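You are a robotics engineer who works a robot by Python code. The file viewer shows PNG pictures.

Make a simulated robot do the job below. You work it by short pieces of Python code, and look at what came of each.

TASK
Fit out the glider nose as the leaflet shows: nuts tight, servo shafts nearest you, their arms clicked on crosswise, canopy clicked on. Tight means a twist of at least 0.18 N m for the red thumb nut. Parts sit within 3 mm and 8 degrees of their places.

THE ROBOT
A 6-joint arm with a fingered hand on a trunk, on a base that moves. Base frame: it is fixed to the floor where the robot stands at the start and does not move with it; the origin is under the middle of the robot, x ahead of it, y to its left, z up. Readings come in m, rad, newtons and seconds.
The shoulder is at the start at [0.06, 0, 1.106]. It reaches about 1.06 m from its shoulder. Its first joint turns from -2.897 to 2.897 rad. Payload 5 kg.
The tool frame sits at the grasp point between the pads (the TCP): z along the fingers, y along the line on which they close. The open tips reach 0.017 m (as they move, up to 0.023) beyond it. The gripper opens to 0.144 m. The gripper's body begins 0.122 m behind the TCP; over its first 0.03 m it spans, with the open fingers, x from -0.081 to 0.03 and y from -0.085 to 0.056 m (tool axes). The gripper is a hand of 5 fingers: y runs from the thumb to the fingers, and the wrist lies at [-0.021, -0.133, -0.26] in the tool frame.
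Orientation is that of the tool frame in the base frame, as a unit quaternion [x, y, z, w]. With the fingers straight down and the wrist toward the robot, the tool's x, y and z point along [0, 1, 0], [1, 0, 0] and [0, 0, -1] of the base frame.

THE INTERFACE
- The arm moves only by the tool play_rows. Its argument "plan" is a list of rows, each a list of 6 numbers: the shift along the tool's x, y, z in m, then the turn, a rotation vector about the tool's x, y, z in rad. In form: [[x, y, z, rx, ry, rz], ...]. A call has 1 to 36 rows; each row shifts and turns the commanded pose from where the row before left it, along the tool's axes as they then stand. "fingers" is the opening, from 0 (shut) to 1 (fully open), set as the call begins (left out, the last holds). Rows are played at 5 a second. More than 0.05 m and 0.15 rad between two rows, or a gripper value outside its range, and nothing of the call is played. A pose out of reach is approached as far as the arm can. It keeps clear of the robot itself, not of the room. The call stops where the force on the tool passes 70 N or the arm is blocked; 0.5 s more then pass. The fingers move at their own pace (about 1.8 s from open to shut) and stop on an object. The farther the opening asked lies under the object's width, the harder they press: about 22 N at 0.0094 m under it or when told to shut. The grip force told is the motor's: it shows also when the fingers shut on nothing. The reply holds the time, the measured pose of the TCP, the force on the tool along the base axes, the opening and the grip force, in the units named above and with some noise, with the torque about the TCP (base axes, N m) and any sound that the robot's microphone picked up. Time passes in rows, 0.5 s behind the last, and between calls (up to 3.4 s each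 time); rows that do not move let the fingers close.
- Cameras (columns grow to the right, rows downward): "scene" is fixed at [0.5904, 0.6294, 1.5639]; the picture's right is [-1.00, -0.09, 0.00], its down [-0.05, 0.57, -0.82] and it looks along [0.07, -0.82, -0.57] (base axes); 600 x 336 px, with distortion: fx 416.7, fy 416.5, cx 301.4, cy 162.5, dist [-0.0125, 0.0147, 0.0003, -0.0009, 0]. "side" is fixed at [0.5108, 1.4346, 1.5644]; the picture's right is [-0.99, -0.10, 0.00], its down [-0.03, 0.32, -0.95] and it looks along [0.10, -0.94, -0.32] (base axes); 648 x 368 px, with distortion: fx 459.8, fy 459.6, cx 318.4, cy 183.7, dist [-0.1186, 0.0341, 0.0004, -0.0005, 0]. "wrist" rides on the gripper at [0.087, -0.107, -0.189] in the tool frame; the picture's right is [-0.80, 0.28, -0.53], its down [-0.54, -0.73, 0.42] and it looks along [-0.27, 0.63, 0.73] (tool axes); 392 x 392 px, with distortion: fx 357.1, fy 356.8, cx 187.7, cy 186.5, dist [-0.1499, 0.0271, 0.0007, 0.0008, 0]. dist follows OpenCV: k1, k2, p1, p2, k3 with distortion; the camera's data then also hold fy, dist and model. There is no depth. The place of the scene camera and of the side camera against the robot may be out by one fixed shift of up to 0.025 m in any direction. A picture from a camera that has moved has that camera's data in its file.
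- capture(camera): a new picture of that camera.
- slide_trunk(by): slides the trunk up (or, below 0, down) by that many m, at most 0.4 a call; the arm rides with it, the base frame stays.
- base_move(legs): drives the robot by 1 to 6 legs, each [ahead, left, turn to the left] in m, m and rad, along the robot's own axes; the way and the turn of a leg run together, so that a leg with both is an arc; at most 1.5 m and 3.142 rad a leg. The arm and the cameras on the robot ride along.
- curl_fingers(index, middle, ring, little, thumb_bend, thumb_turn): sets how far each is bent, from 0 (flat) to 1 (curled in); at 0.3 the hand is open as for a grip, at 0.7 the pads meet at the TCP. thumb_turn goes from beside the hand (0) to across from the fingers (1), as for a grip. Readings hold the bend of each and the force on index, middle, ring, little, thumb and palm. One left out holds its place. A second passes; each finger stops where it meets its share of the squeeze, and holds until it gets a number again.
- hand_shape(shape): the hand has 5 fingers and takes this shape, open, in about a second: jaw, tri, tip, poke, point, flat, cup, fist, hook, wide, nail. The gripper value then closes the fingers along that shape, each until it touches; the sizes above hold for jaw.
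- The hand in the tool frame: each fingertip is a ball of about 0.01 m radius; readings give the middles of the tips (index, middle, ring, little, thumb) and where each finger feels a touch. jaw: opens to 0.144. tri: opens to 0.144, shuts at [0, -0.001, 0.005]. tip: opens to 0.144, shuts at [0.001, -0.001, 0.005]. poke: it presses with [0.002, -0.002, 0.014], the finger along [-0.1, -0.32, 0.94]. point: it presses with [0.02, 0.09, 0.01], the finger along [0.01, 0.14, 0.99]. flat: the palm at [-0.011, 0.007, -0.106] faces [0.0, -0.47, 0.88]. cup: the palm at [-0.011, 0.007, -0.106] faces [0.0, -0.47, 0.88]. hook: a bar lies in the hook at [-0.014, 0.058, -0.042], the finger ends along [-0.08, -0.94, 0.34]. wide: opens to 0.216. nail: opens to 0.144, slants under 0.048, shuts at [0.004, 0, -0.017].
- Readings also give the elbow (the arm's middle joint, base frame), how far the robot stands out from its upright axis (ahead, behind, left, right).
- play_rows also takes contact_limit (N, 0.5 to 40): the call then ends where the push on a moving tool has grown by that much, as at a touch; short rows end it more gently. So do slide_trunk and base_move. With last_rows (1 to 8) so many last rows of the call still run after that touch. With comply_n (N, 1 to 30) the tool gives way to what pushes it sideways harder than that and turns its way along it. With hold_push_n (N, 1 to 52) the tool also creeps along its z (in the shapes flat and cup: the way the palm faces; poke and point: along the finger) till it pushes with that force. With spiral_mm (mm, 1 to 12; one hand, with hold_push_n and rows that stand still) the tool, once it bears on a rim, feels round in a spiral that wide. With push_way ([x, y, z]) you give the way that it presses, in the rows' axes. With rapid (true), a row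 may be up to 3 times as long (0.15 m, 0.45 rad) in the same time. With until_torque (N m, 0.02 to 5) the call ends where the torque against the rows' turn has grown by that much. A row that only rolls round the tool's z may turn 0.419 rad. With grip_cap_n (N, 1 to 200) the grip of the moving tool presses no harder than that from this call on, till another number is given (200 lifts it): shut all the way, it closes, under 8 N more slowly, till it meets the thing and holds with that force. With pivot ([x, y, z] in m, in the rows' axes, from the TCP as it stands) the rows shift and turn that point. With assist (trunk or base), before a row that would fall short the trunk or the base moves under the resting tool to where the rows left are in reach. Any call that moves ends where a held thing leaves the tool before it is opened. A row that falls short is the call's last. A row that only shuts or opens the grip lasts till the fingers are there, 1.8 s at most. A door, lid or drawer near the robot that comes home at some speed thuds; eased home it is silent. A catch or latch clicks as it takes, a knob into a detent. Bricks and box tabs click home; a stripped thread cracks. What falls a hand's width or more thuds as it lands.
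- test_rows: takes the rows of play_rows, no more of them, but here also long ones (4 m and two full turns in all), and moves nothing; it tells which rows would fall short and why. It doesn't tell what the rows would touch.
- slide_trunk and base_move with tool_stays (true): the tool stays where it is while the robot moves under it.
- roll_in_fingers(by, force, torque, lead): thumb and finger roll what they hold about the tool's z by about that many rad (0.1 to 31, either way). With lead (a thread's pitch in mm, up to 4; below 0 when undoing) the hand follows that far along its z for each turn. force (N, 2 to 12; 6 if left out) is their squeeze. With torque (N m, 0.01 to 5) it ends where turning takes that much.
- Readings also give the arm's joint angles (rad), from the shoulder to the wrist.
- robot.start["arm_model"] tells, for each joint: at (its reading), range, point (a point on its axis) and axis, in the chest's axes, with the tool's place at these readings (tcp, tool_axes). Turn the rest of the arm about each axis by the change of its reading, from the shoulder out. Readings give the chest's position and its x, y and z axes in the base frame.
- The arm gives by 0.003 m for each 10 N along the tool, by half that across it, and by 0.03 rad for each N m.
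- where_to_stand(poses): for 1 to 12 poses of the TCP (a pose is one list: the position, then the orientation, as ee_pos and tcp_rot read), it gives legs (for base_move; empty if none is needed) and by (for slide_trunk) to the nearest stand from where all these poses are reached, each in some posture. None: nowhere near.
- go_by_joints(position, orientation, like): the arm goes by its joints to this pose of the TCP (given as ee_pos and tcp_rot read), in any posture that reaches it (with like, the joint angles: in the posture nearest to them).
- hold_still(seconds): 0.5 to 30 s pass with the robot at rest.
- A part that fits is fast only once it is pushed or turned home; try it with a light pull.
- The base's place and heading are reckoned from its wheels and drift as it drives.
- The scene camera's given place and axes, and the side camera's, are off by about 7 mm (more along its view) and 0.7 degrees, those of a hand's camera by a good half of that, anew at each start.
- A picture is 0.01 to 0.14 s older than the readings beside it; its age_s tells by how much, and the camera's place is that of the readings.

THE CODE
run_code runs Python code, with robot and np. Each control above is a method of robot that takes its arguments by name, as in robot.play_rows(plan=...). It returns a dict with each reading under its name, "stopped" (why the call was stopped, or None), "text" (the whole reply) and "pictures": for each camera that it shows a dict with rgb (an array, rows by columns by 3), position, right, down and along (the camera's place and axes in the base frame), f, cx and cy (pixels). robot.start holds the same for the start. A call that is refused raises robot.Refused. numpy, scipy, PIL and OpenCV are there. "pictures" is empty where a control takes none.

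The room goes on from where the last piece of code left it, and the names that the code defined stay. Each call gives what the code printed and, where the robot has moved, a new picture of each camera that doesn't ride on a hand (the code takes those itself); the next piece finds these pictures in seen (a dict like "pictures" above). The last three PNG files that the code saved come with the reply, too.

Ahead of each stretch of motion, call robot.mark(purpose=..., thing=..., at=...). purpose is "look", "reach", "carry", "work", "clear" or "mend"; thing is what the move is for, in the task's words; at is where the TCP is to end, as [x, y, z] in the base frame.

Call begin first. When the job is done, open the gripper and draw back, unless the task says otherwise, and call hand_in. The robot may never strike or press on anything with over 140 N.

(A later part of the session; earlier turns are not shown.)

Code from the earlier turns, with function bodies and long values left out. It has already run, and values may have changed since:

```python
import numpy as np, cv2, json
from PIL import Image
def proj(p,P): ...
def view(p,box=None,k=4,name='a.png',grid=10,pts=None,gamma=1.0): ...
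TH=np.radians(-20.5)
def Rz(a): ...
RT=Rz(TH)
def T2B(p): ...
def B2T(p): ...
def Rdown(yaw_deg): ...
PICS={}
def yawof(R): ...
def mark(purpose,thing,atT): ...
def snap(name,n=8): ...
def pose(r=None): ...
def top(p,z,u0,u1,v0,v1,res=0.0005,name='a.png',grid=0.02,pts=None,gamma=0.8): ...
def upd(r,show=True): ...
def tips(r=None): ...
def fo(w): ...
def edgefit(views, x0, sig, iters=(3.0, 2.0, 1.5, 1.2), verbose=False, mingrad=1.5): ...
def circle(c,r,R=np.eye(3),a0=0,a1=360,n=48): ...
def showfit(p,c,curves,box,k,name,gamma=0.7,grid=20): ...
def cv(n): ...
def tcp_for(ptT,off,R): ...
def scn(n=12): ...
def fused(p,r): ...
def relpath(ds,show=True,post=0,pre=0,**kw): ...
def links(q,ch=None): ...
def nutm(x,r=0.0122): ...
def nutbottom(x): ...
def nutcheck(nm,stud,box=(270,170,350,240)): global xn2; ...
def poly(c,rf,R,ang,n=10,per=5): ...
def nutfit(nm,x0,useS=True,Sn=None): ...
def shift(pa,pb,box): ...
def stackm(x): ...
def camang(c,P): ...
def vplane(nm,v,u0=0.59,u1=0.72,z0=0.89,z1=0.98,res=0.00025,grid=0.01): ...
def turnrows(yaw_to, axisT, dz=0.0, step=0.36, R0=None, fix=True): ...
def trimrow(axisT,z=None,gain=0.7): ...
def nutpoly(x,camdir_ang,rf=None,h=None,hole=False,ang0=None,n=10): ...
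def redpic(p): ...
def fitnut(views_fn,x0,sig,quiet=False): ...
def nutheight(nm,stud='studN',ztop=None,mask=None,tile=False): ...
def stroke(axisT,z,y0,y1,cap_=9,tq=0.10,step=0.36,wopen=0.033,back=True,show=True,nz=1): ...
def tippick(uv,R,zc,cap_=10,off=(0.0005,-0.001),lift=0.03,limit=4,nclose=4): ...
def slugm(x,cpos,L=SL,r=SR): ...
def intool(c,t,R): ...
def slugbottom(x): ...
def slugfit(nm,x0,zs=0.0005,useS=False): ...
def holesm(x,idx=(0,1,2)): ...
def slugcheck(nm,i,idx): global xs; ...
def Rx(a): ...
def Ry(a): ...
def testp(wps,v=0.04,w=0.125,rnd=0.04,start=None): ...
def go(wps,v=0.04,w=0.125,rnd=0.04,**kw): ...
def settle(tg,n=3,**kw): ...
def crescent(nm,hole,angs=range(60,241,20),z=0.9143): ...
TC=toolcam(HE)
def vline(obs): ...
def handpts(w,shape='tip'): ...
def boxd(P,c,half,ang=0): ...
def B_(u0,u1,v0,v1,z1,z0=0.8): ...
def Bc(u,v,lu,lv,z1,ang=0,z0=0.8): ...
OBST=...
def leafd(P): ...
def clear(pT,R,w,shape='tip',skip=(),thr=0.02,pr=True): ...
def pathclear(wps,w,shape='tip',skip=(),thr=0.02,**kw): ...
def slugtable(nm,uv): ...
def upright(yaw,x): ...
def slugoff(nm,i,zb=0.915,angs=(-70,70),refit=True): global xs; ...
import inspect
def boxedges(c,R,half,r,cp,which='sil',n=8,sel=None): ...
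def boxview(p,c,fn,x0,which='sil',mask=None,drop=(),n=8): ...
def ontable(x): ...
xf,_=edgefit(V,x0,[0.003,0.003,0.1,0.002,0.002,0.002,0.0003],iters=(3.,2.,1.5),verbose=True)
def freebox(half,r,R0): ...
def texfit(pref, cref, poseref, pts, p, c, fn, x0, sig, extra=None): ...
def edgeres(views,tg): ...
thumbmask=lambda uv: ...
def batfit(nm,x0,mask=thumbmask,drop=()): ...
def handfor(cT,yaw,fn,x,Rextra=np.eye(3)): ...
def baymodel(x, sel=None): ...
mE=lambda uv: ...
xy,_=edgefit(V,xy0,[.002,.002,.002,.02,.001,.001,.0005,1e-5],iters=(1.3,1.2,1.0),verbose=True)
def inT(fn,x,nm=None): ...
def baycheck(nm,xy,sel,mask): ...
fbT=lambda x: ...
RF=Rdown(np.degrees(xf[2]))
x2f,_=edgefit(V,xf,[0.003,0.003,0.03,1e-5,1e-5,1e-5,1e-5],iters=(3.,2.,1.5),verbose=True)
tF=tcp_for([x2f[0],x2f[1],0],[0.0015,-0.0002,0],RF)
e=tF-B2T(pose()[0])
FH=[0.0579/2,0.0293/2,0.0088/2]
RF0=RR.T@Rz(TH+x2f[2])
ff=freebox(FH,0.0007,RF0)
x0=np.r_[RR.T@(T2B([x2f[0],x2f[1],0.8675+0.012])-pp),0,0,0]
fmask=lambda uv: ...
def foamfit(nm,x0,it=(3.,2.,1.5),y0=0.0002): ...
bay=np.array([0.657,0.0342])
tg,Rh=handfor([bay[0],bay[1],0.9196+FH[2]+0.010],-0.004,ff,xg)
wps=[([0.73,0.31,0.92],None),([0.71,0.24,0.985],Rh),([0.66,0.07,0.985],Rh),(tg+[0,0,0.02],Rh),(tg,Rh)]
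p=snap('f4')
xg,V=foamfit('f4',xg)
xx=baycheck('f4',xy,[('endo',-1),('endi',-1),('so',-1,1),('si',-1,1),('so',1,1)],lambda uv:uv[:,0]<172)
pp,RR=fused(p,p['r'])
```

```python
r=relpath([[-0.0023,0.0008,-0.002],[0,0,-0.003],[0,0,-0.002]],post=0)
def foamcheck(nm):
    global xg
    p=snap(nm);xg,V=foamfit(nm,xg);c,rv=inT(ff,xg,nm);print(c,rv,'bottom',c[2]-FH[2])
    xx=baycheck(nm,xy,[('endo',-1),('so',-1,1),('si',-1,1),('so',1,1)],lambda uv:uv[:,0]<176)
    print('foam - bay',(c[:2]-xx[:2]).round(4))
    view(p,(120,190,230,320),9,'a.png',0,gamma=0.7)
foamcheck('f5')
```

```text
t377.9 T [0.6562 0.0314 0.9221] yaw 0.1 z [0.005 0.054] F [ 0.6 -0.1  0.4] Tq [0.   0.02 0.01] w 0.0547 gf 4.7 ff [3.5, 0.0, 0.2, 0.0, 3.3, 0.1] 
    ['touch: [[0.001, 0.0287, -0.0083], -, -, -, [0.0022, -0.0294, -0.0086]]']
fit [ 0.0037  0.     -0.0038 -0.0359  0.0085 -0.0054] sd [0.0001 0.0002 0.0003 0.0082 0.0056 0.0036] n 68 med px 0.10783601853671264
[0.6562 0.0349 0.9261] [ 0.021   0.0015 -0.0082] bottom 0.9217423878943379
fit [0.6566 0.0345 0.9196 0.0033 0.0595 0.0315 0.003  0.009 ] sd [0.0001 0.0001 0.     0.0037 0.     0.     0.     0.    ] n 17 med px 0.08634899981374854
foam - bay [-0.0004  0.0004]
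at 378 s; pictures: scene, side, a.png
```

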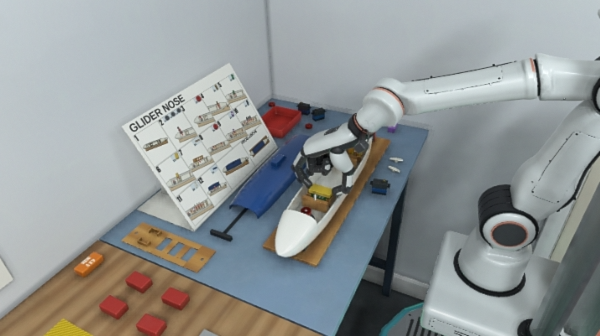

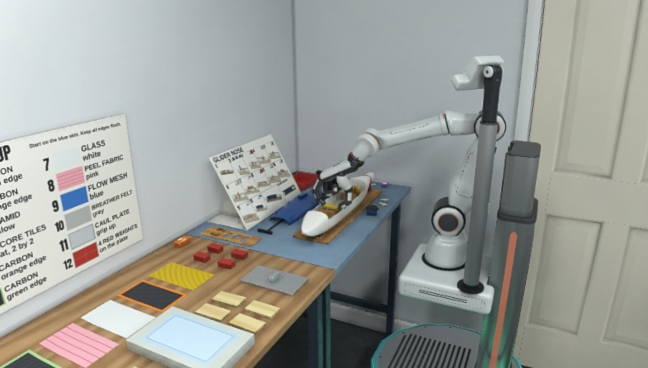

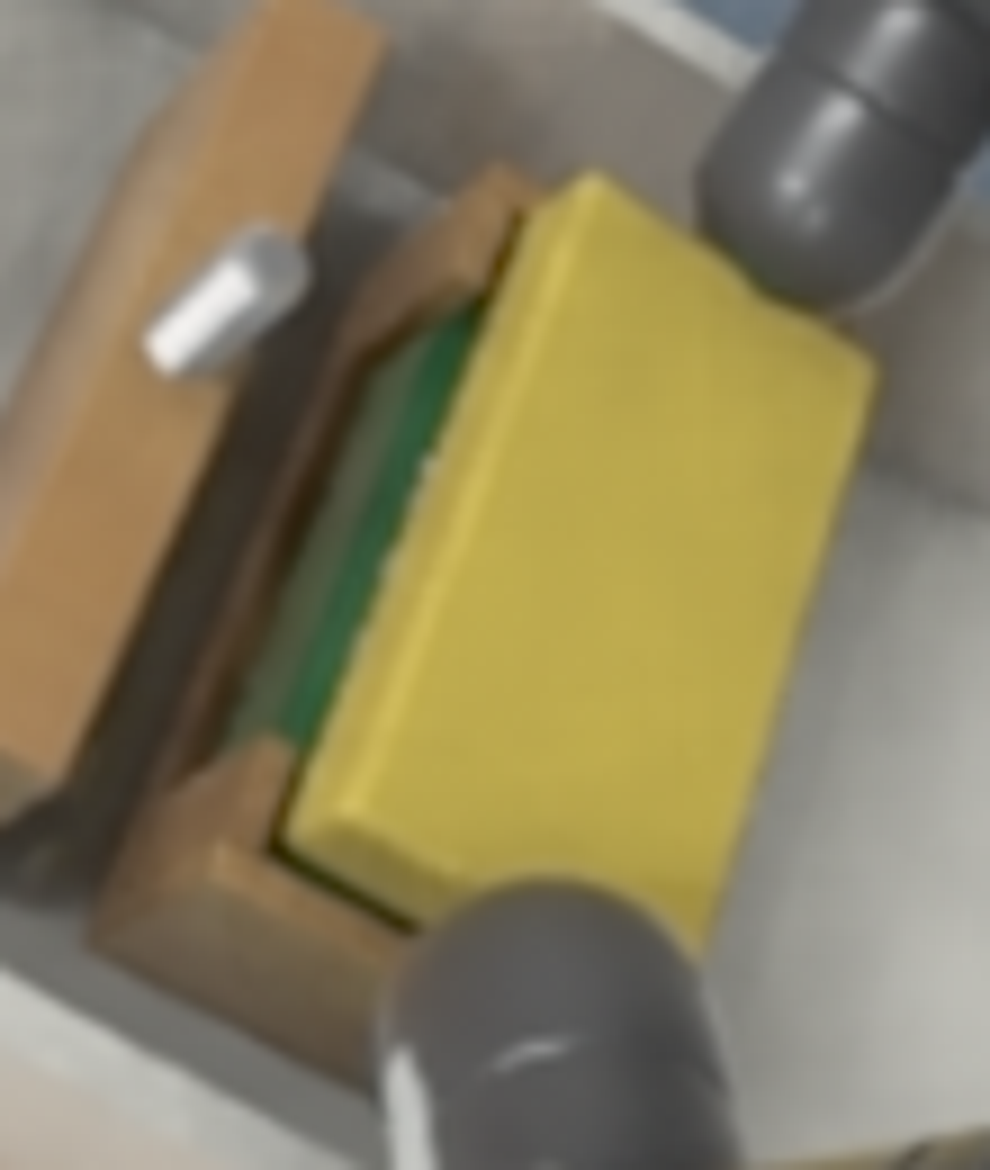

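```python
r=relpath([[0.0002,-0.0002,-0.0012],[0,0,-0.0012]],post=2);tips()
foamcheck('f6')
```

```text
t378.8 T [0.657  0.0317 0.9201] yaw 0.1 z [0.004 0.054] F [-0.  -0.8  3.4] Tq [0.   0.   0.01] w 0.0547 gf 5.2 ff [4.4, 0.0, 0.1, 0.0, 3.9, 0.0] 
    ['mean force: [-0.45, -0.39, 1.3]', 'touch: [[-0.0011, 0.0297, -0.005], -, -, -, [0.0002, -0.0302, -0.0063]]']
tips [0.0021, 0.0375, -0.0101] [0.001, -0.0369, -0.0125] mid [-0.0115, -0.0041, -0.0801]
fit [ 0.0036  0.0001 -0.0037 -0.0419  0.0053 -0.0048] sd [0.0001 0.0002 0.0003 0.0082 0.0054 0.0035] n 68 med px 0.1008949787176014
[0.657  0.0351 0.9239] [ 0.0157 -0.001  -0.0082] bottom 0.9195380853182544
fit [ 0.6568  0.0345  0.9196 -0.0039  0.0595  0.0315  0.003   0.009 ] sd [0.0001 0.0001 0.     0.0034 0.     0.     0.     0.    ] n 21 med px 0.17314146609457318
foam - bay [0.0002 0.0006]
at 379 s; pictures: scene, side, a.png
```

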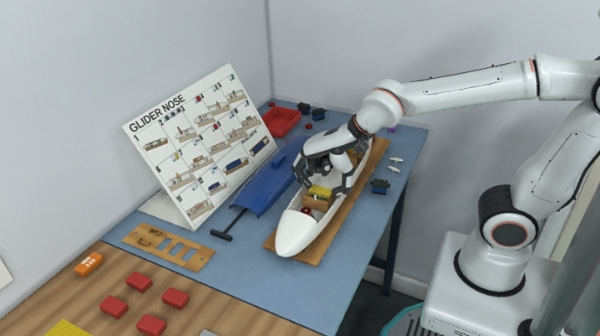

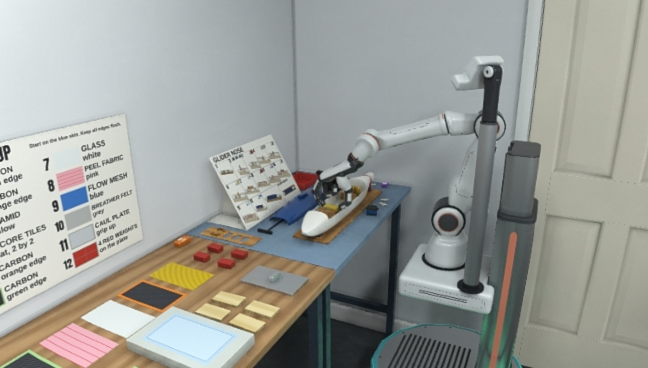

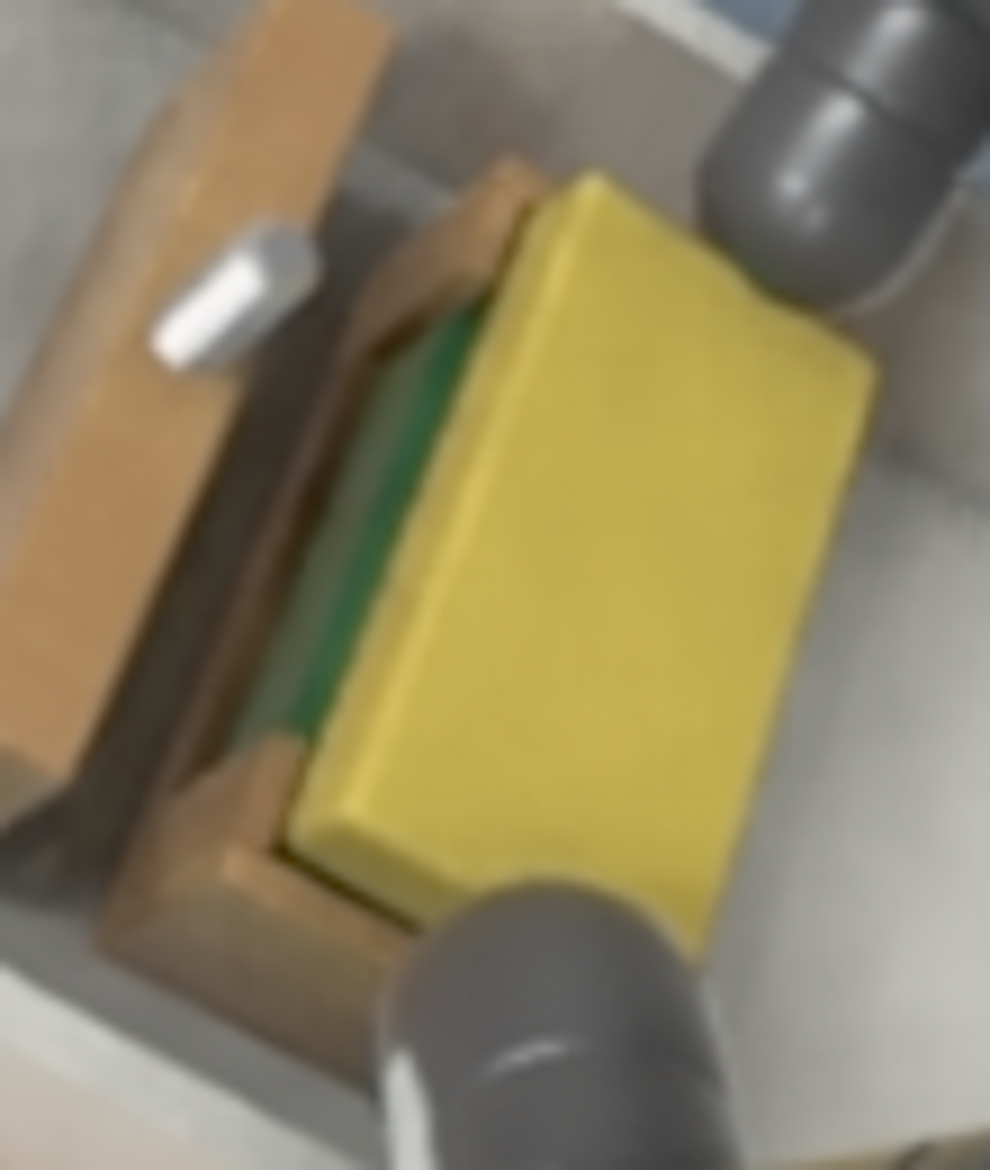

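```python
mark('clear','yellow foam',[0.657,0.035,0.96])
r=relpath([[0,0,0.0015],[0,0,0.003],[0,0,0.008],[0,0.002,0.012],[0,0.004,0.012]],fingers=fo(0.0585));tips()
p=snap('f7');view(p,(80,190,230,340),7,'b.png',20,gamma=0.7)
s=scn();view(s,(295,170,355,215),16,'a.png',0,gamma=0.8)
```

```text
t380.3 T [0.6567 0.0392 0.9556] yaw 0.0 z [0.005 0.054] F [0.8 1.  0. ] Tq [0.   0.02 0.01] w 0.0584 gf 0.1 ff [0.0, 0.0, 0.0, 0.0, 0.0, 0.1] 
tips [0.0001, 0.0394, -0.0068] [0.0012, -0.04, -0.0079] mid [-0.0118, -0.0055, -0.0675]
at 380 s; pictures: scene, side, b.png, a.png
```

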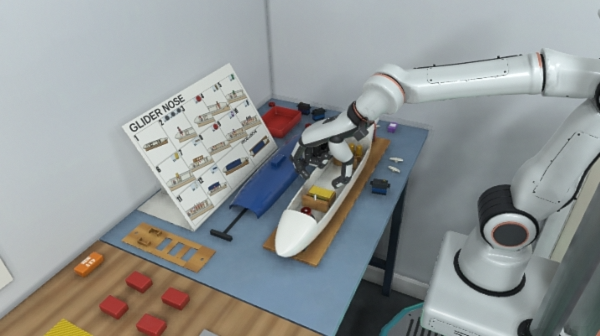

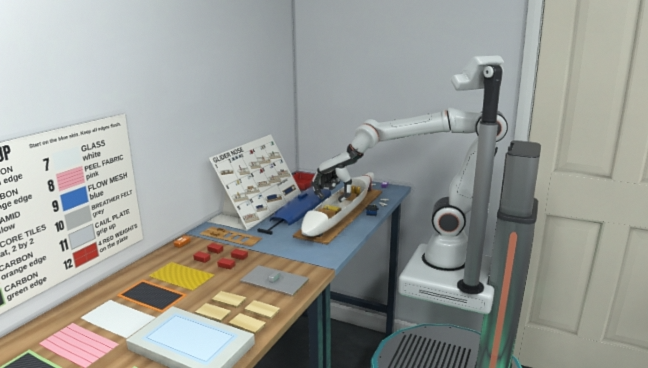

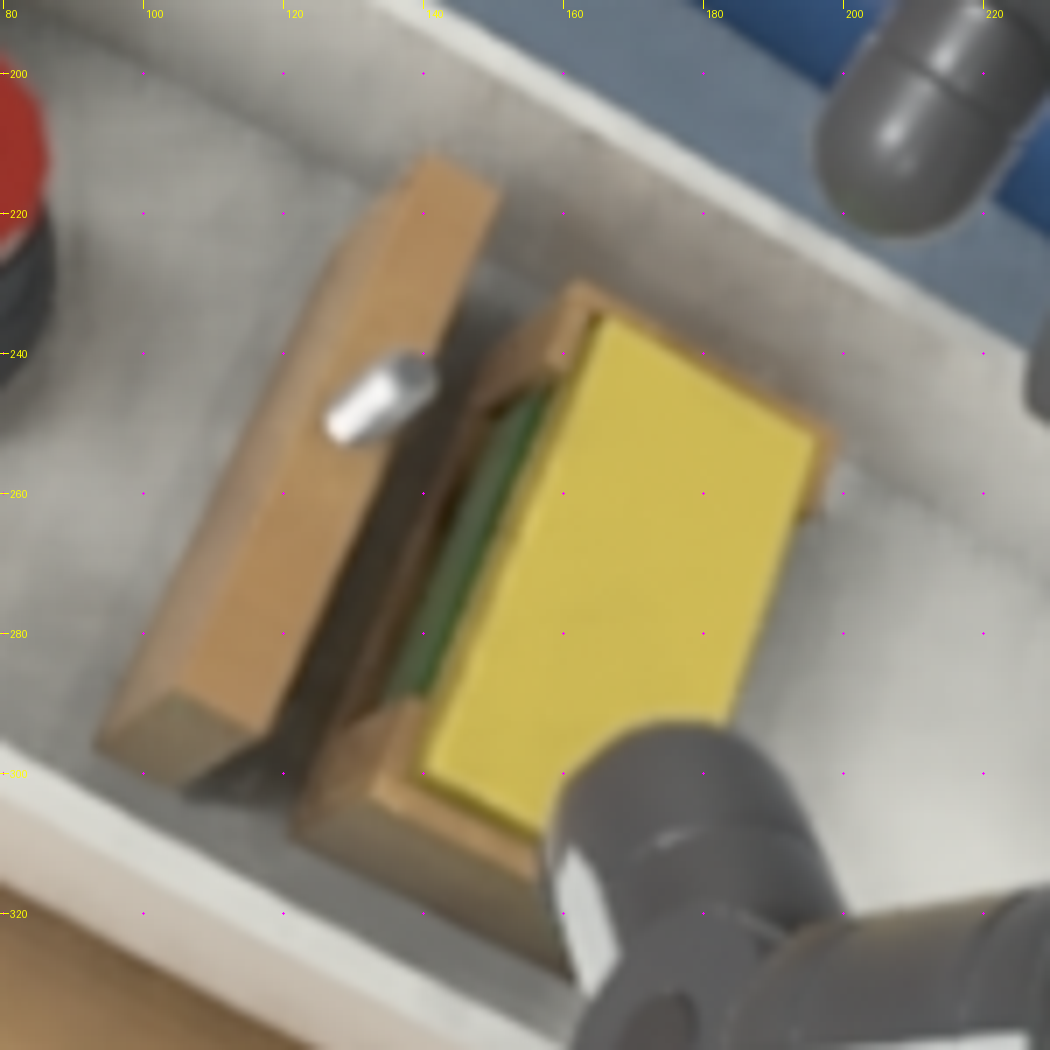

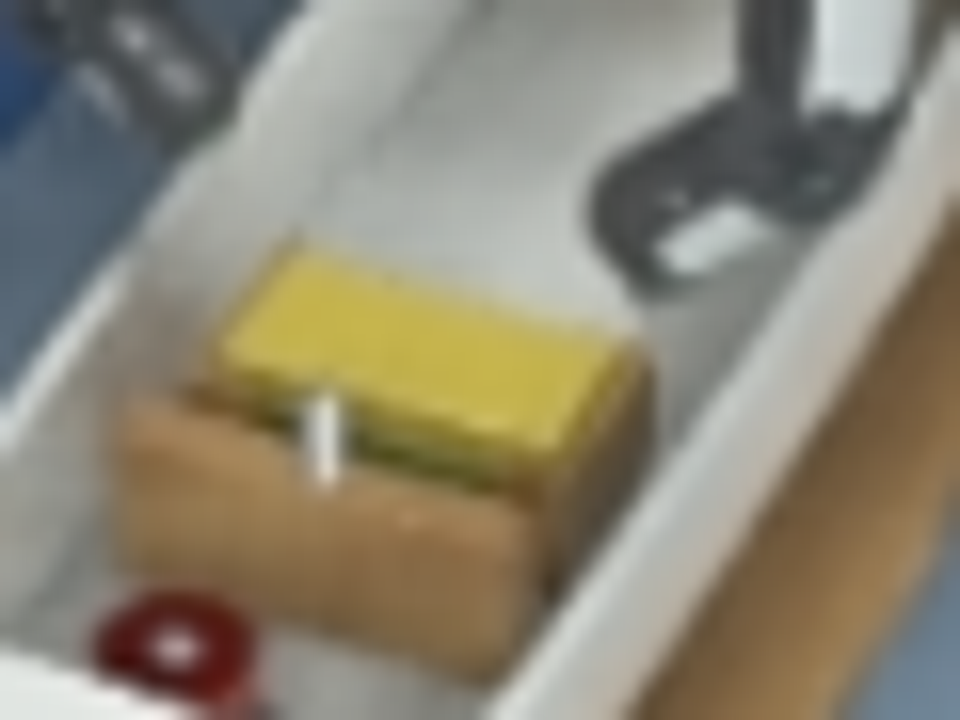

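```python
ims=[]
for n in ['g3','e1','f1','f3']:
    top(n,0.866,0.80,1.07,0.235,0.36,0.00028,'t.png',0.02,gamma=0.8);ims.append(np.array(Image.open('t.png')))
Image.fromarray(np.hstack(ims)).save('a.png')
s=scn();view(s,(115,205,225,280),11,'b.png',10,gamma=0.9)
for n in PICS:
    if 'r' in PICS[n]:
        c=cv(n);q=proj(c,T2B([0.93,0.305,0.866]))[0]
        if 10<q[0]<382 and 10<q[1]<382: print(n,q.round(),round(float(np.linalg.norm(c['position']-T2B([0.93,0.305,0.866]))),2),end='; ')
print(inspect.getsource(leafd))
```

```text
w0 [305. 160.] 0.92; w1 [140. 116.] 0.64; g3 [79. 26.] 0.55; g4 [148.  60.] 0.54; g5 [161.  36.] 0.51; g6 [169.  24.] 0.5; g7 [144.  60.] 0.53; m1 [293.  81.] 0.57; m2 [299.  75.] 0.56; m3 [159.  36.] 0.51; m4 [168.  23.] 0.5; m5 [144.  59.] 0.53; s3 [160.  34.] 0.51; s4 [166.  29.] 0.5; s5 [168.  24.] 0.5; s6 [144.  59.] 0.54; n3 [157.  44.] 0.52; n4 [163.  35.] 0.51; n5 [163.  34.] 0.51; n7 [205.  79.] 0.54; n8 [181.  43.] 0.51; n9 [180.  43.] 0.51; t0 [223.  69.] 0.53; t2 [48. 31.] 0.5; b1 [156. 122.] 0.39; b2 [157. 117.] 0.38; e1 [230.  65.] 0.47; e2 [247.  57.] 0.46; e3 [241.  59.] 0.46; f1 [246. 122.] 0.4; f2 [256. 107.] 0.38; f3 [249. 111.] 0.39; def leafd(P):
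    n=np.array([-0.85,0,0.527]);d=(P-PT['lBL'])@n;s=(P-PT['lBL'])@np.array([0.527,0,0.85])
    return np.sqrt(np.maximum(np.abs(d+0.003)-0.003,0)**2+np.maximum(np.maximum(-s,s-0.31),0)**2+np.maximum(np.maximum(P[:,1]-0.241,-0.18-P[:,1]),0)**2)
at 380 s; pictures: t.png, a.png, b.png
```

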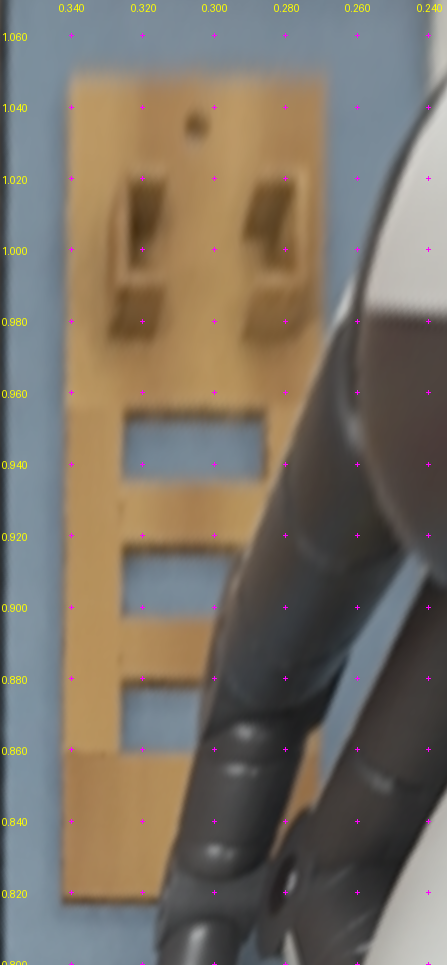

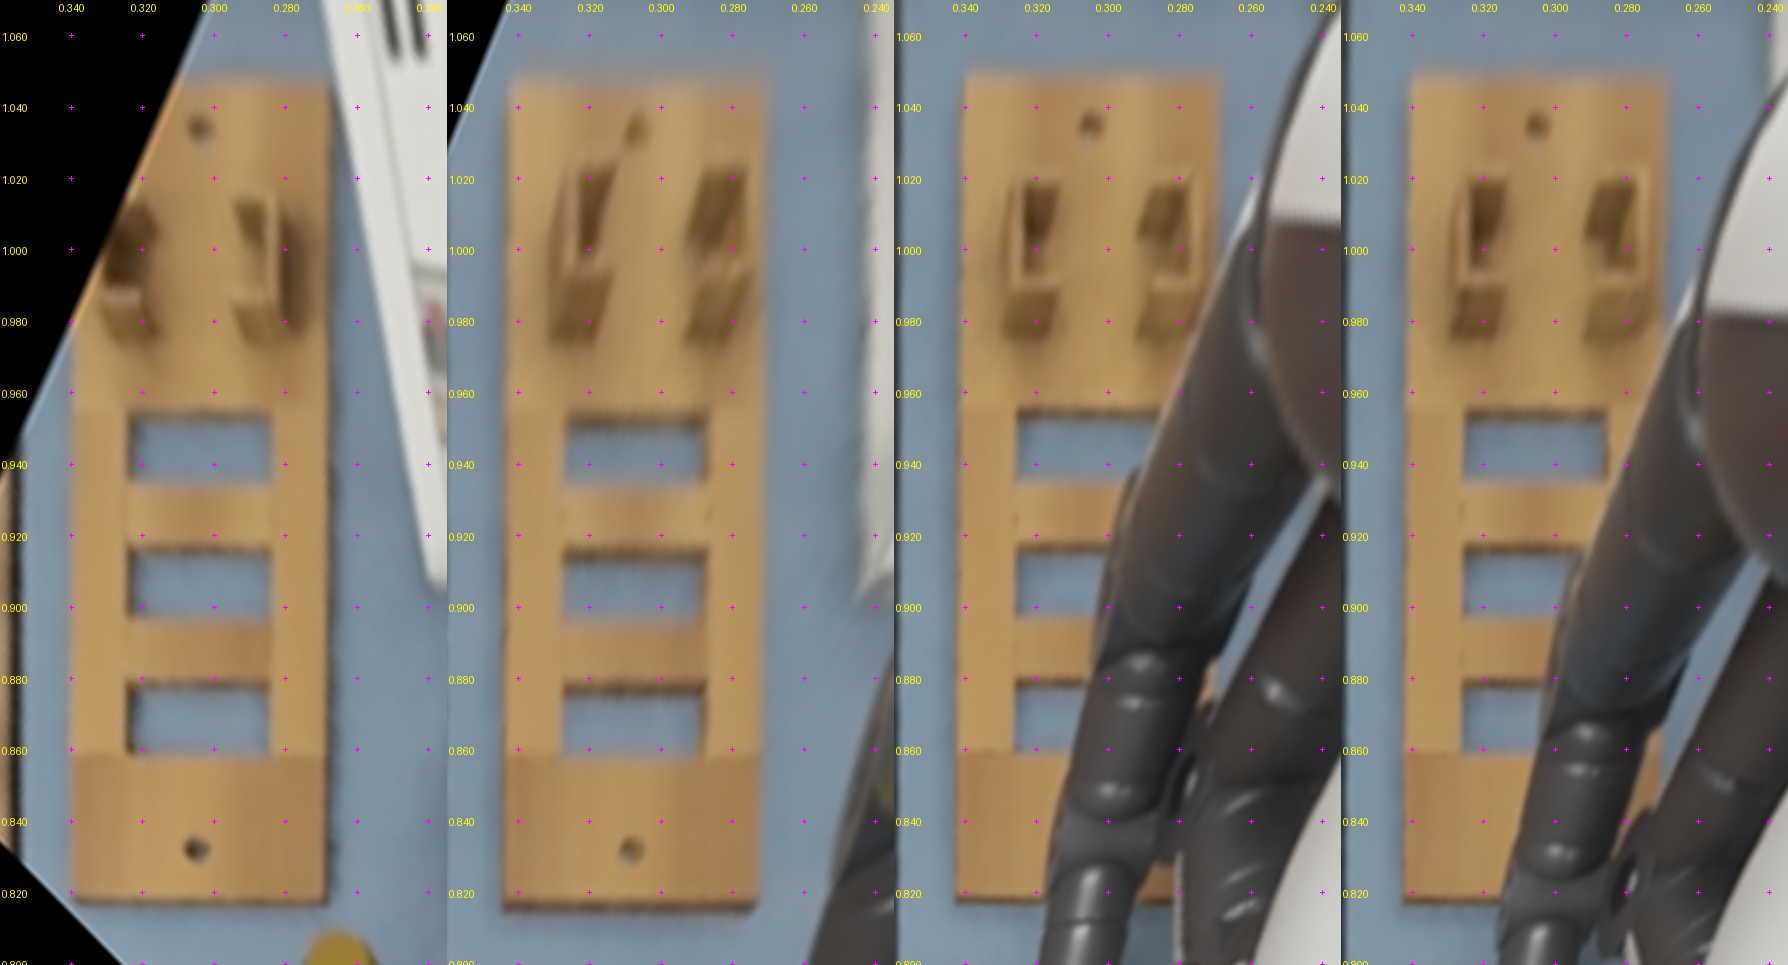

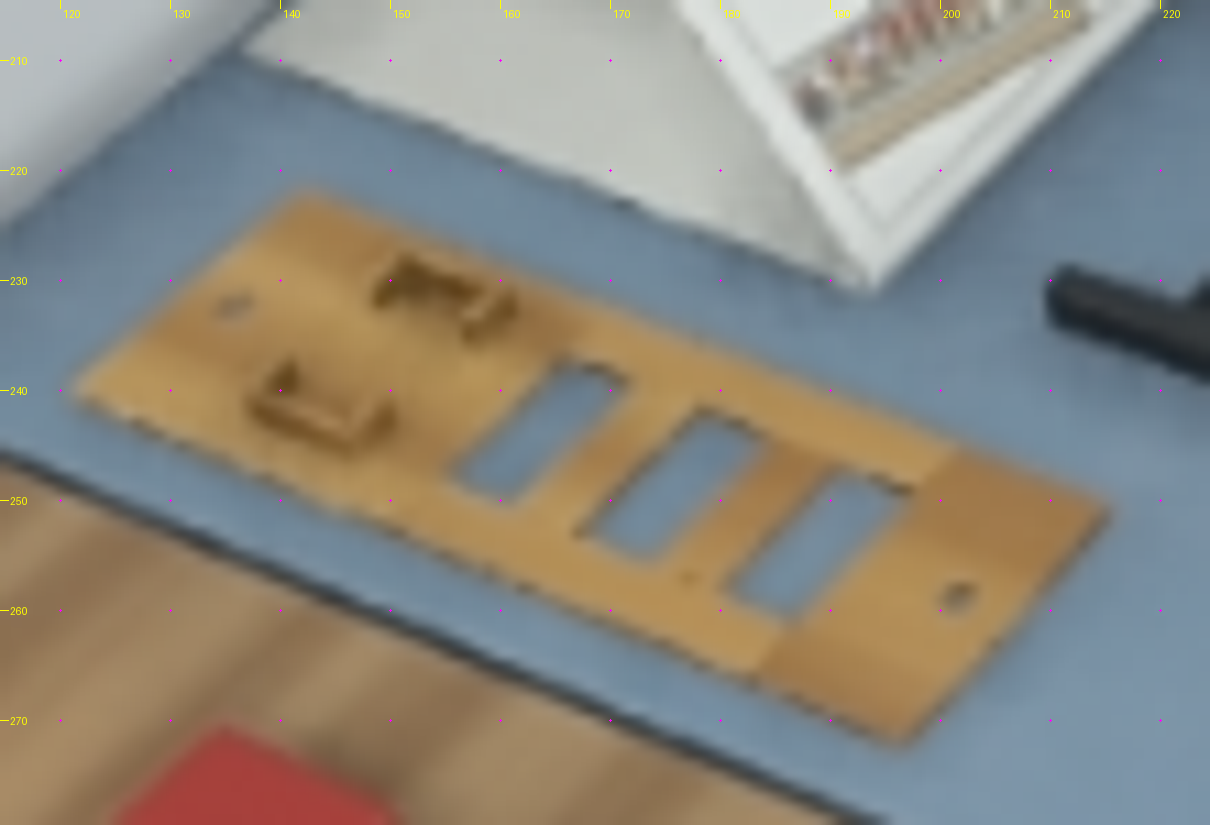

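```python
TP=dict(a=0.014,L=0.202,b=0.014,hw=0.0355,s1=0.037,pitch=0.038,sl=0.0105,sw=0.0205,rh=0.0035)
def trayedges(T,holes=True):
    E={};ln=lambda A,B,n:np.c_[np.linspace(A[0],B[0],n),np.linspace(A[1],B[1],n),np.zeros(n)]
    a,L,b,hw=T['a'],T['L'],T['b'],T['hw']
    E['left']=ln((-a+.003,hw),(L+b-.003,hw),50);E['right']=ln((-a+.003,-hw),(L+b-.003,-hw),50)
    E['rear']=ln((-a,-hw+.003),(-a,hw-.003),18);E['front']=ln((L+b,-hw+.003),(L+b,hw-.003),18)
    for i in range(3):
        c=T['s1']+i*T['pitch'];sl,sw=T['sl'],T['sw']
        E['s%dr'%i]=ln((c-sl,-sw+.003),(c-sl,sw-.003),10);E['s%df'%i]=ln((c+sl,-sw+.003),(c+sl,sw-.003),10)
        E['s%dl'%i]=ln((c-sl+.003,sw),(c+sl-.003,sw),5);E['s%dR'%i]=ln((c-sl+.003,-sw),(c+sl-.003,-sw),5)
    if holes: E['hR']=circle([0,0,0],T['rh'],n=16,a1=337);E['hF']=circle([L,0,0],T['rh'],n=16,a1=337)
    return E
def woodmask(p):
    # true where the spot is not on the hand
    im=p['rgbf'];wood=((im[...,0]-im[...,2])>35).astype(np.uint8);wood=cv2.dilate(wood,np.ones((3,3),np.uint8))
    return lambda uv:wood[np.clip(np.round(uv[:,1]).astype(int),0,im.shape[0]-1),np.clip(np.round(uv[:,0]).astype(int),0,im.shape[1]-1)]>0
def handmask(p,c,grow=3):
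    g=p['rgbf'];dark=((g.max(2)<95)&(np.abs(g[...,0]-g[...,2])<22)).astype(np.uint8);dark=cv2.morphologyEx(dark,cv2.MORPH_OPEN,np.ones((5,5),np.uint8));dark=cv2.dilate(dark,np.ones((2*grow+1,2*grow+1),np.uint8))
    wm=woodmask(p)
    return lambda uv:wm(uv)&(dark[np.clip(np.round(uv[:,1]).astype(int),0,g.shape[0]-1),np.clip(np.round(uv[:,0]).astype(int),0,g.shape[1]-1)]==0)
KEYS=list(TP)
names=['f1','f2','f3','e1','g3','b1','b2','m1']
def mk(i):
    def m(x):
        T=dict(zip(KEYS,x[4:4+len(KEYS)]));o=x[4+len(KEYS)+3*i:4+len(KEYS)+3*i+3]
        return [(L@Rz(x[3]+o[2]).T+[x[0]+o[0],x[1]+o[1],x[2]])@RT.T for L in trayedges(T).values()]
    return m
s=scn()
V=[(PICS[n],cv(n),mk(i),handmask(PICS[n],None)) for i,n in enumerate(names)]+[(s,s,mk(len(names)),None)]
x0=np.r_[0.8325,0.3062,0.866,-0.009,[TP[k] for k in KEYS],np.zeros(3*len(V))]
sig=np.r_[.002,.002,.0005,.01,[.002]*len(KEYS),[.001,.001,.003]*len(V)]
xt,tg=edgefit(V,x0,sig,iters=(2.,1.5,1.2,1.0));print(xt[:4],dict(zip(KEYS,xt[4:4+len(KEYS)].round(4))));print(xt[4+len(KEYS):].reshape(-1,3))
showfit(PICS['f3'],cv('f3'),V[2][2](xt),(180,30,300,200),7,'a.png',0.8)
showfit(PICS['b1'],cv('b1'),V[5][2](xt),(80,40,240,200),7,'b.png',0.8)
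```

```text
[ 0.8325  0.3065  0.866  -0.0075] {'a': np.float64(0.0139), 'L': np.float64(0.2013), 'b': np.float64(0.014), 'hw': np.float64(0.0358), 's1': np.float64(0.0367), 'pitch': np.float64(0.0379), 'sl': np.float64(0.0105), 'sw': np.float64(0.0203), 'rh': np.float64(0.0034)}
[[ 0.0007  0.0002 -0.0014]
 [-0.0002  0.0002  0.0002]
 [ 0.0005  0.0001 -0.0003]
 [-0.0005  0.0015  0.0006]
 [ 0.0001 -0.0015  0.0019]
 [ 0.0005 -0.0006 -0.0012]
 [-0.001   0.0002  0.    ]
 [-0.0007 -0.0001  0.0017]
 [ 0.0005 -0.     -0.0014]]
at 380 s; pictures: a.png, b.png
```

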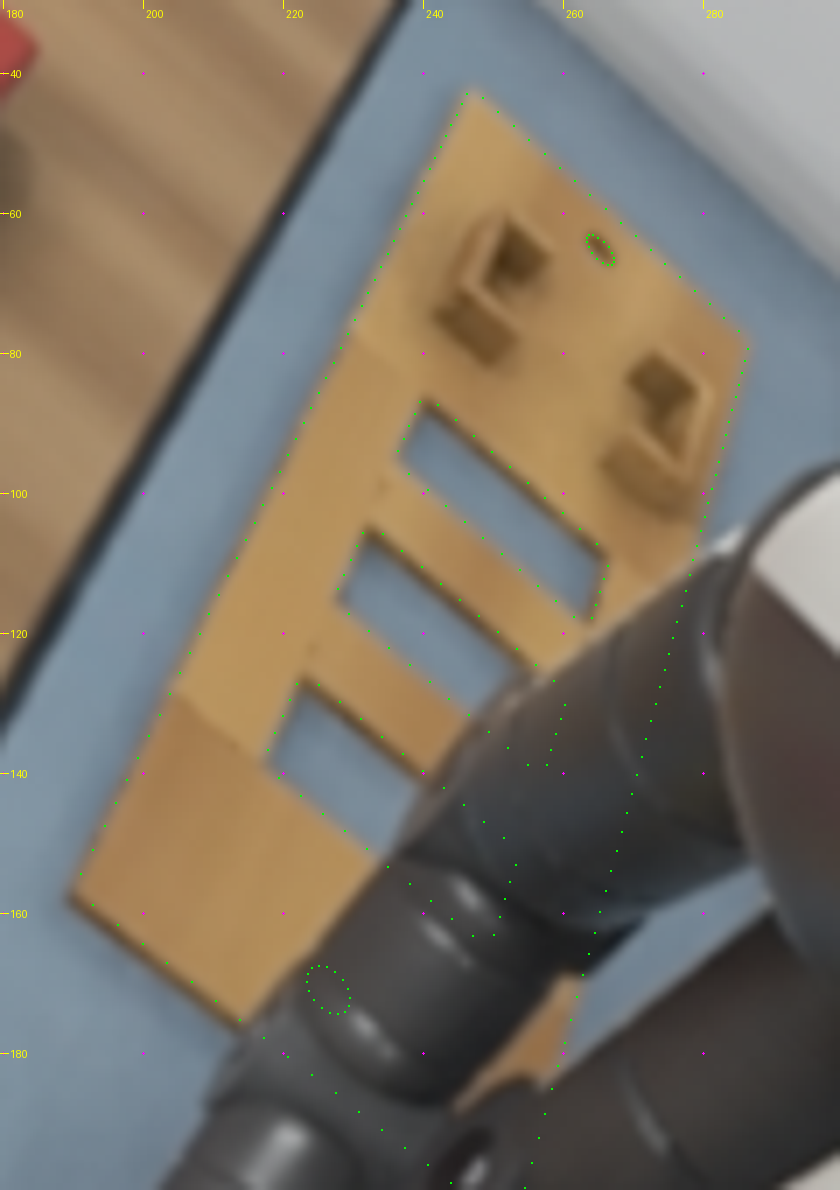

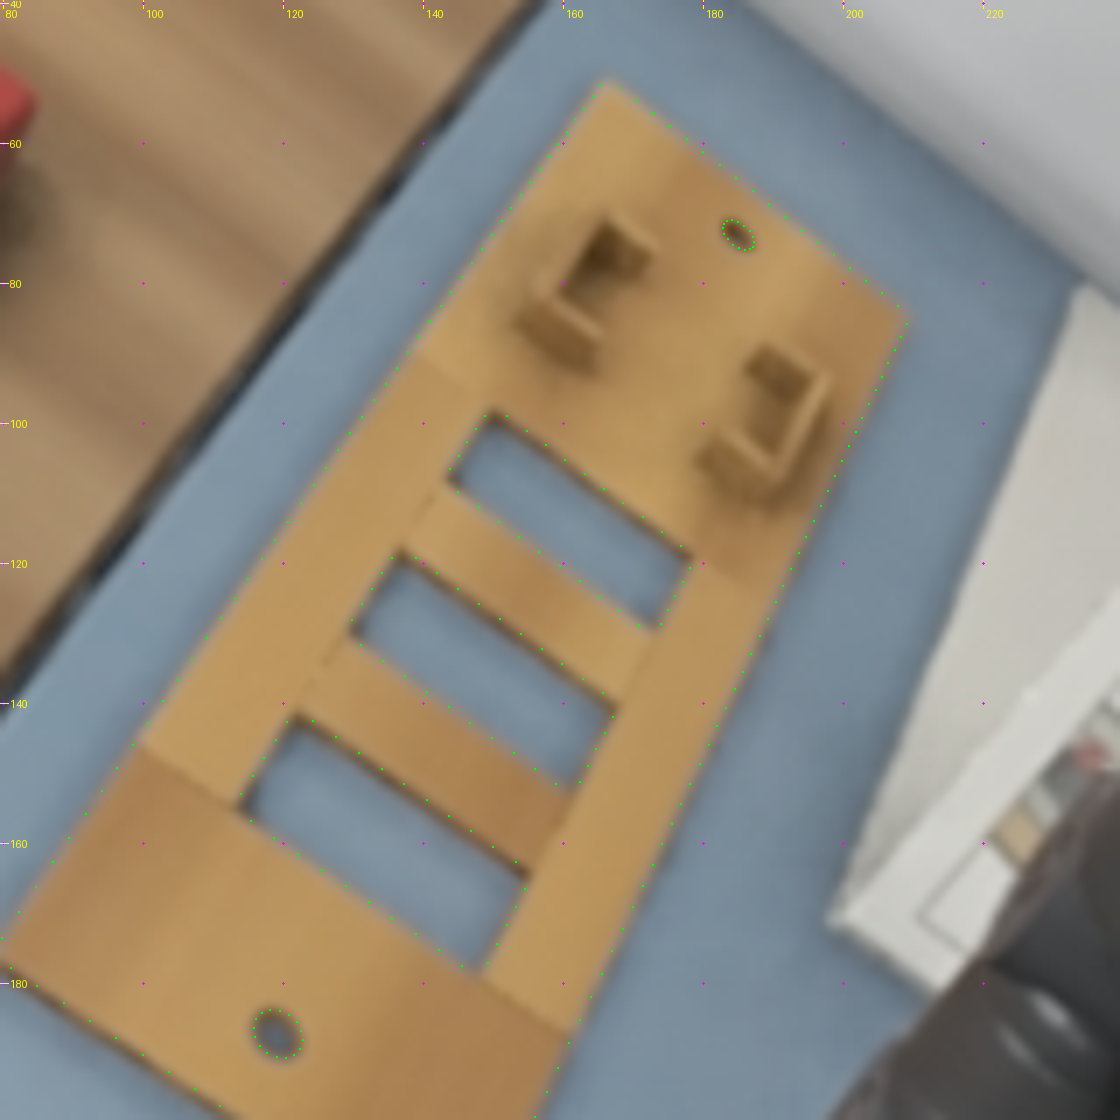

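```python
TP.update(dict(zip(KEYS,[float(v) for v in xt[4:4+len(KEYS)]])))
OBST['Ttool']=Bc(0.84,0.228,0.06,0.016,0.877)
RTr=Rdown(np.degrees(xt[3]))
pc=np.array([xt[0]+0.0062,xt[1],0])
tT=tcp_for(pc,[0.003,-0.0007,0],RTr);tT[2]=0.855;print(tT)
clear(tT,RTr,0.038,'nail',skip=('table',),thr=0.04)
wps=[([0.67,0.06,0.985],None),([0.78,0.25,0.975],RTr),(tT+[-0.004,-0.004,0.06],RTr),(tT+[0,0,0.016],RTr)]
pathclear(wps,0.04,'nail',thr=0.03)
mark('reach','plywood tray',tT)
r=go(wps,fingers=fo(0.0395),post=1);tips()
p=snap('h1')
def traymodel(x,sel=None,T=None):
    E=trayedges(TP);return [(E[k]@Rz(x[3]).T+x[:3])@RT.T for k in (sel or E)]
V=[(p,cv('h1'),traymodel,handmask(p,None))]
x1,_=edgefit(V,xt[:4],[.002,.002,1e-5,.01],iters=(2.5,1.5,1.2),verbose=True)
showfit(p,cv('h1'),traymodel(x1),(110,50,320,340),4.5,'a.png',0.8)
```

```text
[0.8394 0.3035 0.855 ]
  clear: [(27, 'Ttool', 'curl'), (35, 'leaflet', 'curl')]
  path clear: [(14, 'table', 'idx1')]
t383.5 T [0.838  0.3034 0.869 ] yaw -0.2 z [-0.002 -0.003] F [-0.8 -1.3  0. ] Tq [ 0.01 -0.01  0.02] w 0.0401 gf 0.2 ff [0.0, 0.0, 0.0, 0.1, 0.1, 0.0] 
tips [0.0022, 0.0294, -0.0157] [0.0033, -0.0308, -0.018] mid [-0.0121, -0.0051, -0.0673]
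fit [ 0.8335  0.3068  0.866  -0.0065] sd [0.0001 0.0001 0.     0.0007] n 155 med px 0.10045148559179132
at 384 s; pictures: scene, side, a.png
```

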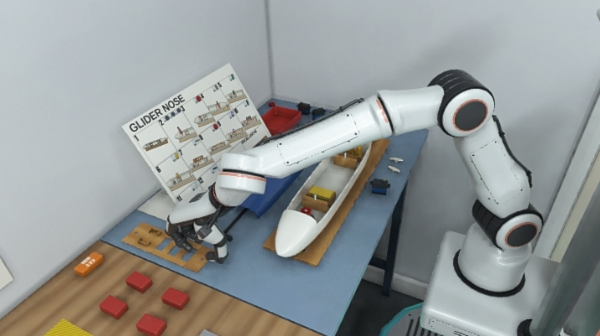

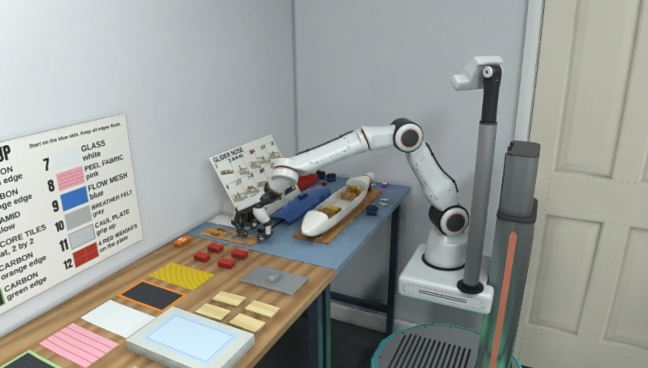

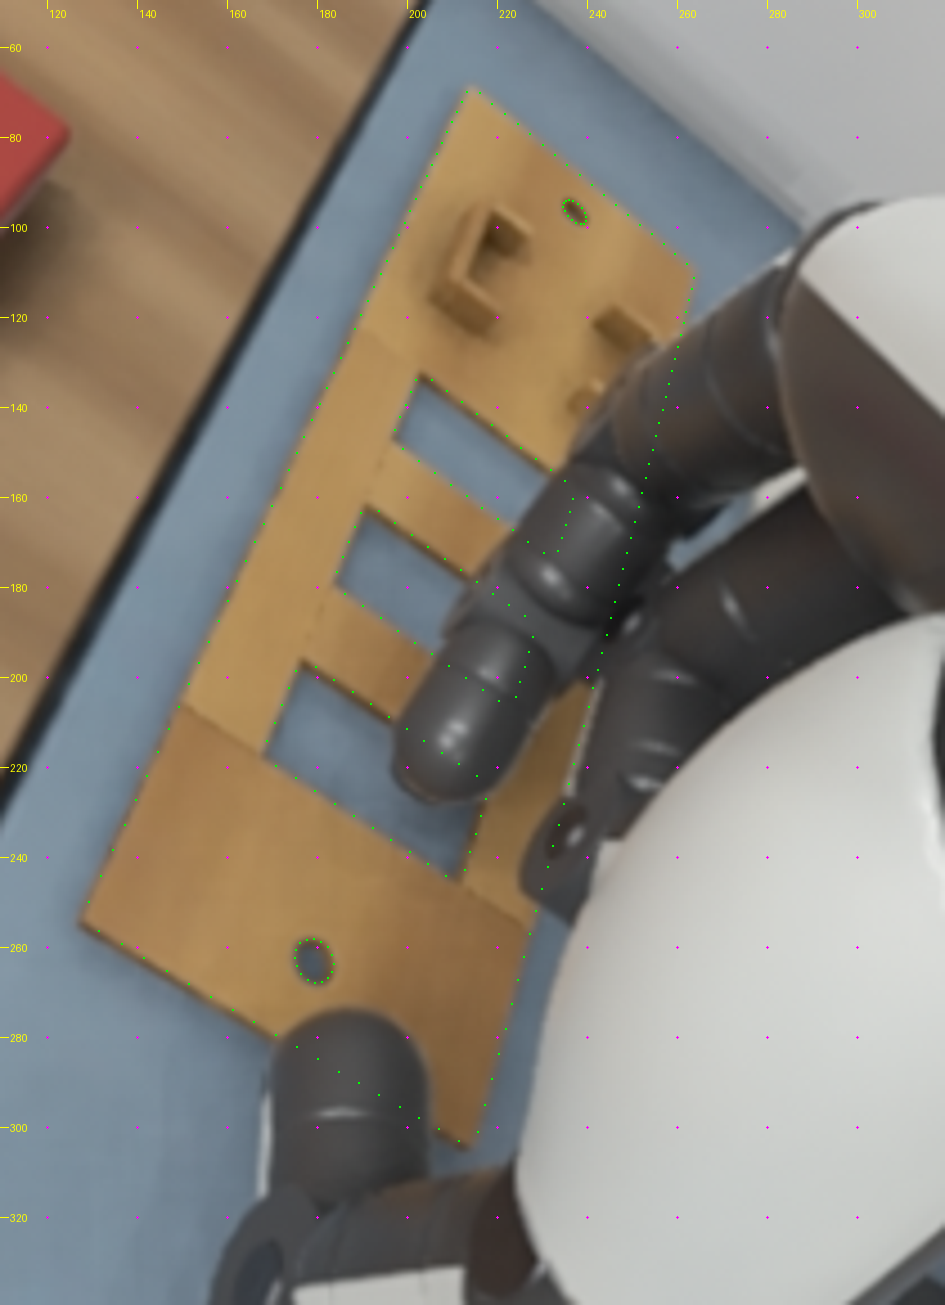

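```python
r=relpath([[0.002,0.0003,-0.004],[0,0,-0.004]]+[[0,0,-0.002]]*5,contact_limit=3);tips()
r=upd(robot.play_rows(plan=[[0.]*6]*3,hold_push_n=3));tips()
p=snap('h2')
V=[(p,cv('h2'),traymodel,handmask(p,None))]
x2t,_=edgefit(V,x1,[.002,.002,1e-5,.01],iters=(2.5,1.5,1.2),verbose=True)
showfit(p,cv('h2'),traymodel(x2t),(120,160,260,320),7,'a.png',0.7)
```

```text
t385.1 T [0.8407 0.3022 0.8557] yaw -0.4 z [-0.001 -0.002] F [ 0.9 -0.   2.1] Tq [ 0.04 -0.03 -0.01] w 0.0402 gf 0.0 ff [2.5, 0.0, 0.0, 0.1, 0.0, 0.1] 
    ['touch: [[0.0079, 0.0252, -0.005], -, -, -, -]']
tips [0.0022, 0.0294, -0.0157] [0.0033, -0.0308, -0.018] mid [-0.0121, -0.0051, -0.0673]
t385.9 T [0.8408 0.3021 0.8555] yaw -0.3 z [ 0.001 -0.002] F [ 0.1 -0.7  3.5] Tq [-0.   -0.09 -0.02] w 0.0396 gf 0.1 ff [3.4, 0.0, 0.0, 0.0, 0.0, 0.0] 
    ['mean force: [0.44, -0.81, 3.64]', 'touch: [[0.0074, 0.0254, -0.0052], -, -, -, -]']
tips [0.0028, 0.0305, -0.0162] [0.0033, -0.0308, -0.018] mid [-0.0121, -0.0051, -0.0673]
fit [ 0.8334  0.3066  0.866  -0.0074] sd [0.0001 0.0001 0.     0.0007] n 141 med px 0.09913664080149974
at 386 s; pictures: scene, side, a.png
```

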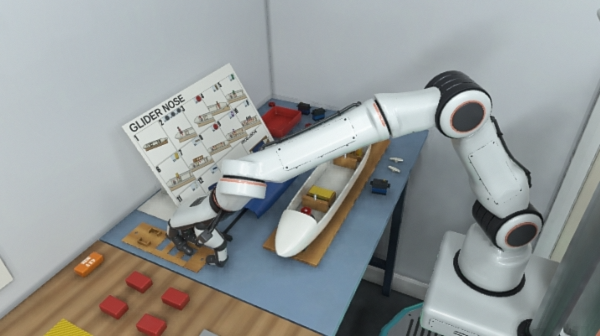

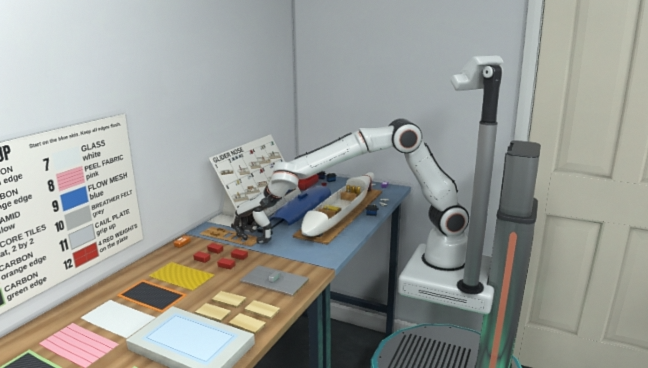

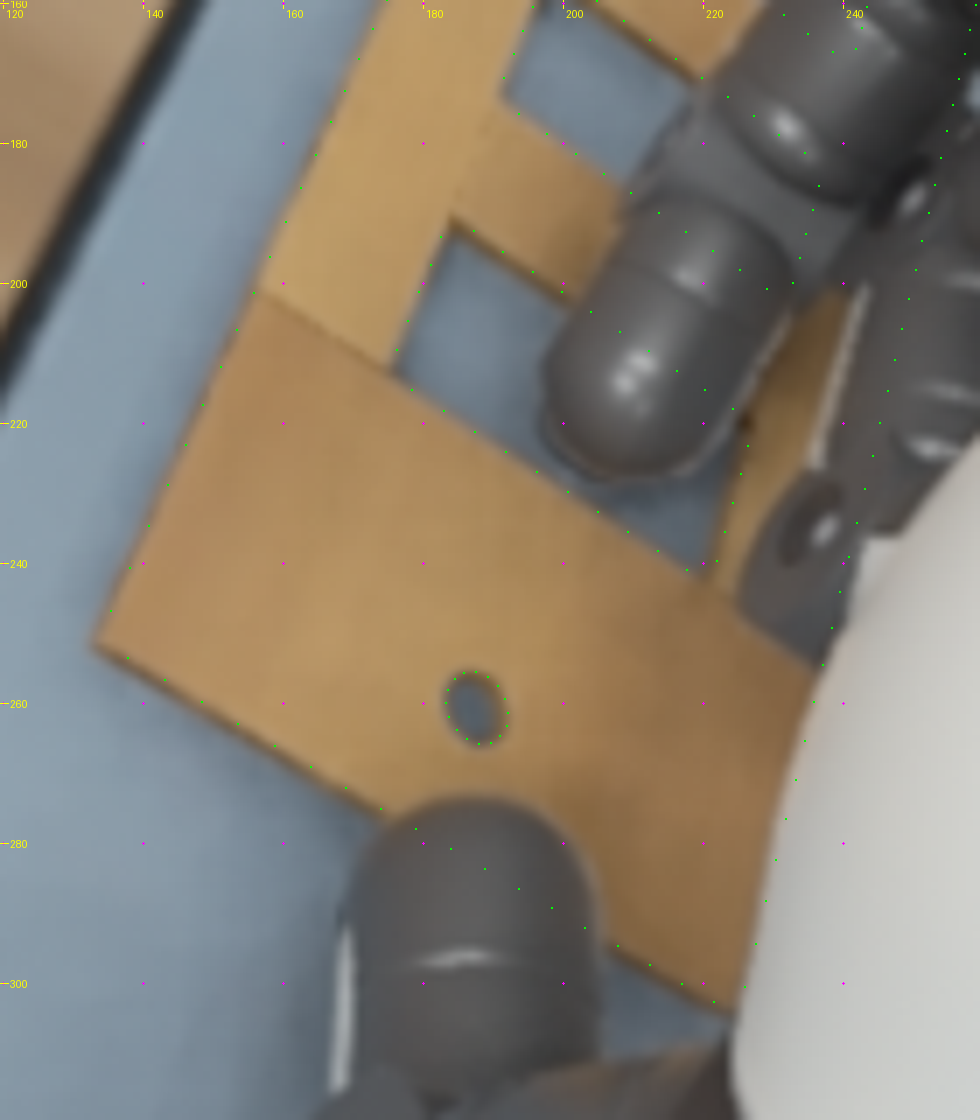

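```python
r=upd(robot.play_rows(plan=[[0,0,0.0004,-0.015,0,0]]*2+[[0.]*6]*2,hold_push_n=4));tips()
```

```text
t387.1 T [0.8409 0.3016 0.8554] yaw -0.4 z [ 0.028 -0.002] F [-0.1  0.9  2.7] Tq [ 0.04 -0.03  0.02] w 0.039 gf 0.1 ff [1.9, 0.1, 0.0, 0.0, 0.8, 0.1] 
    ['mean force: [0.25, -0.05, 3.62]', 'touch: [[0.0077, 0.0248, -0.0044], -, -, -, [0.0033, -0.0305, -0.0068]]']
tips [0.0028, 0.0305, -0.0162] [0.0033, -0.0308, -0.018] mid [-0.0121, -0.0051, -0.0673]
at 387 s; pictures: scene, side
```

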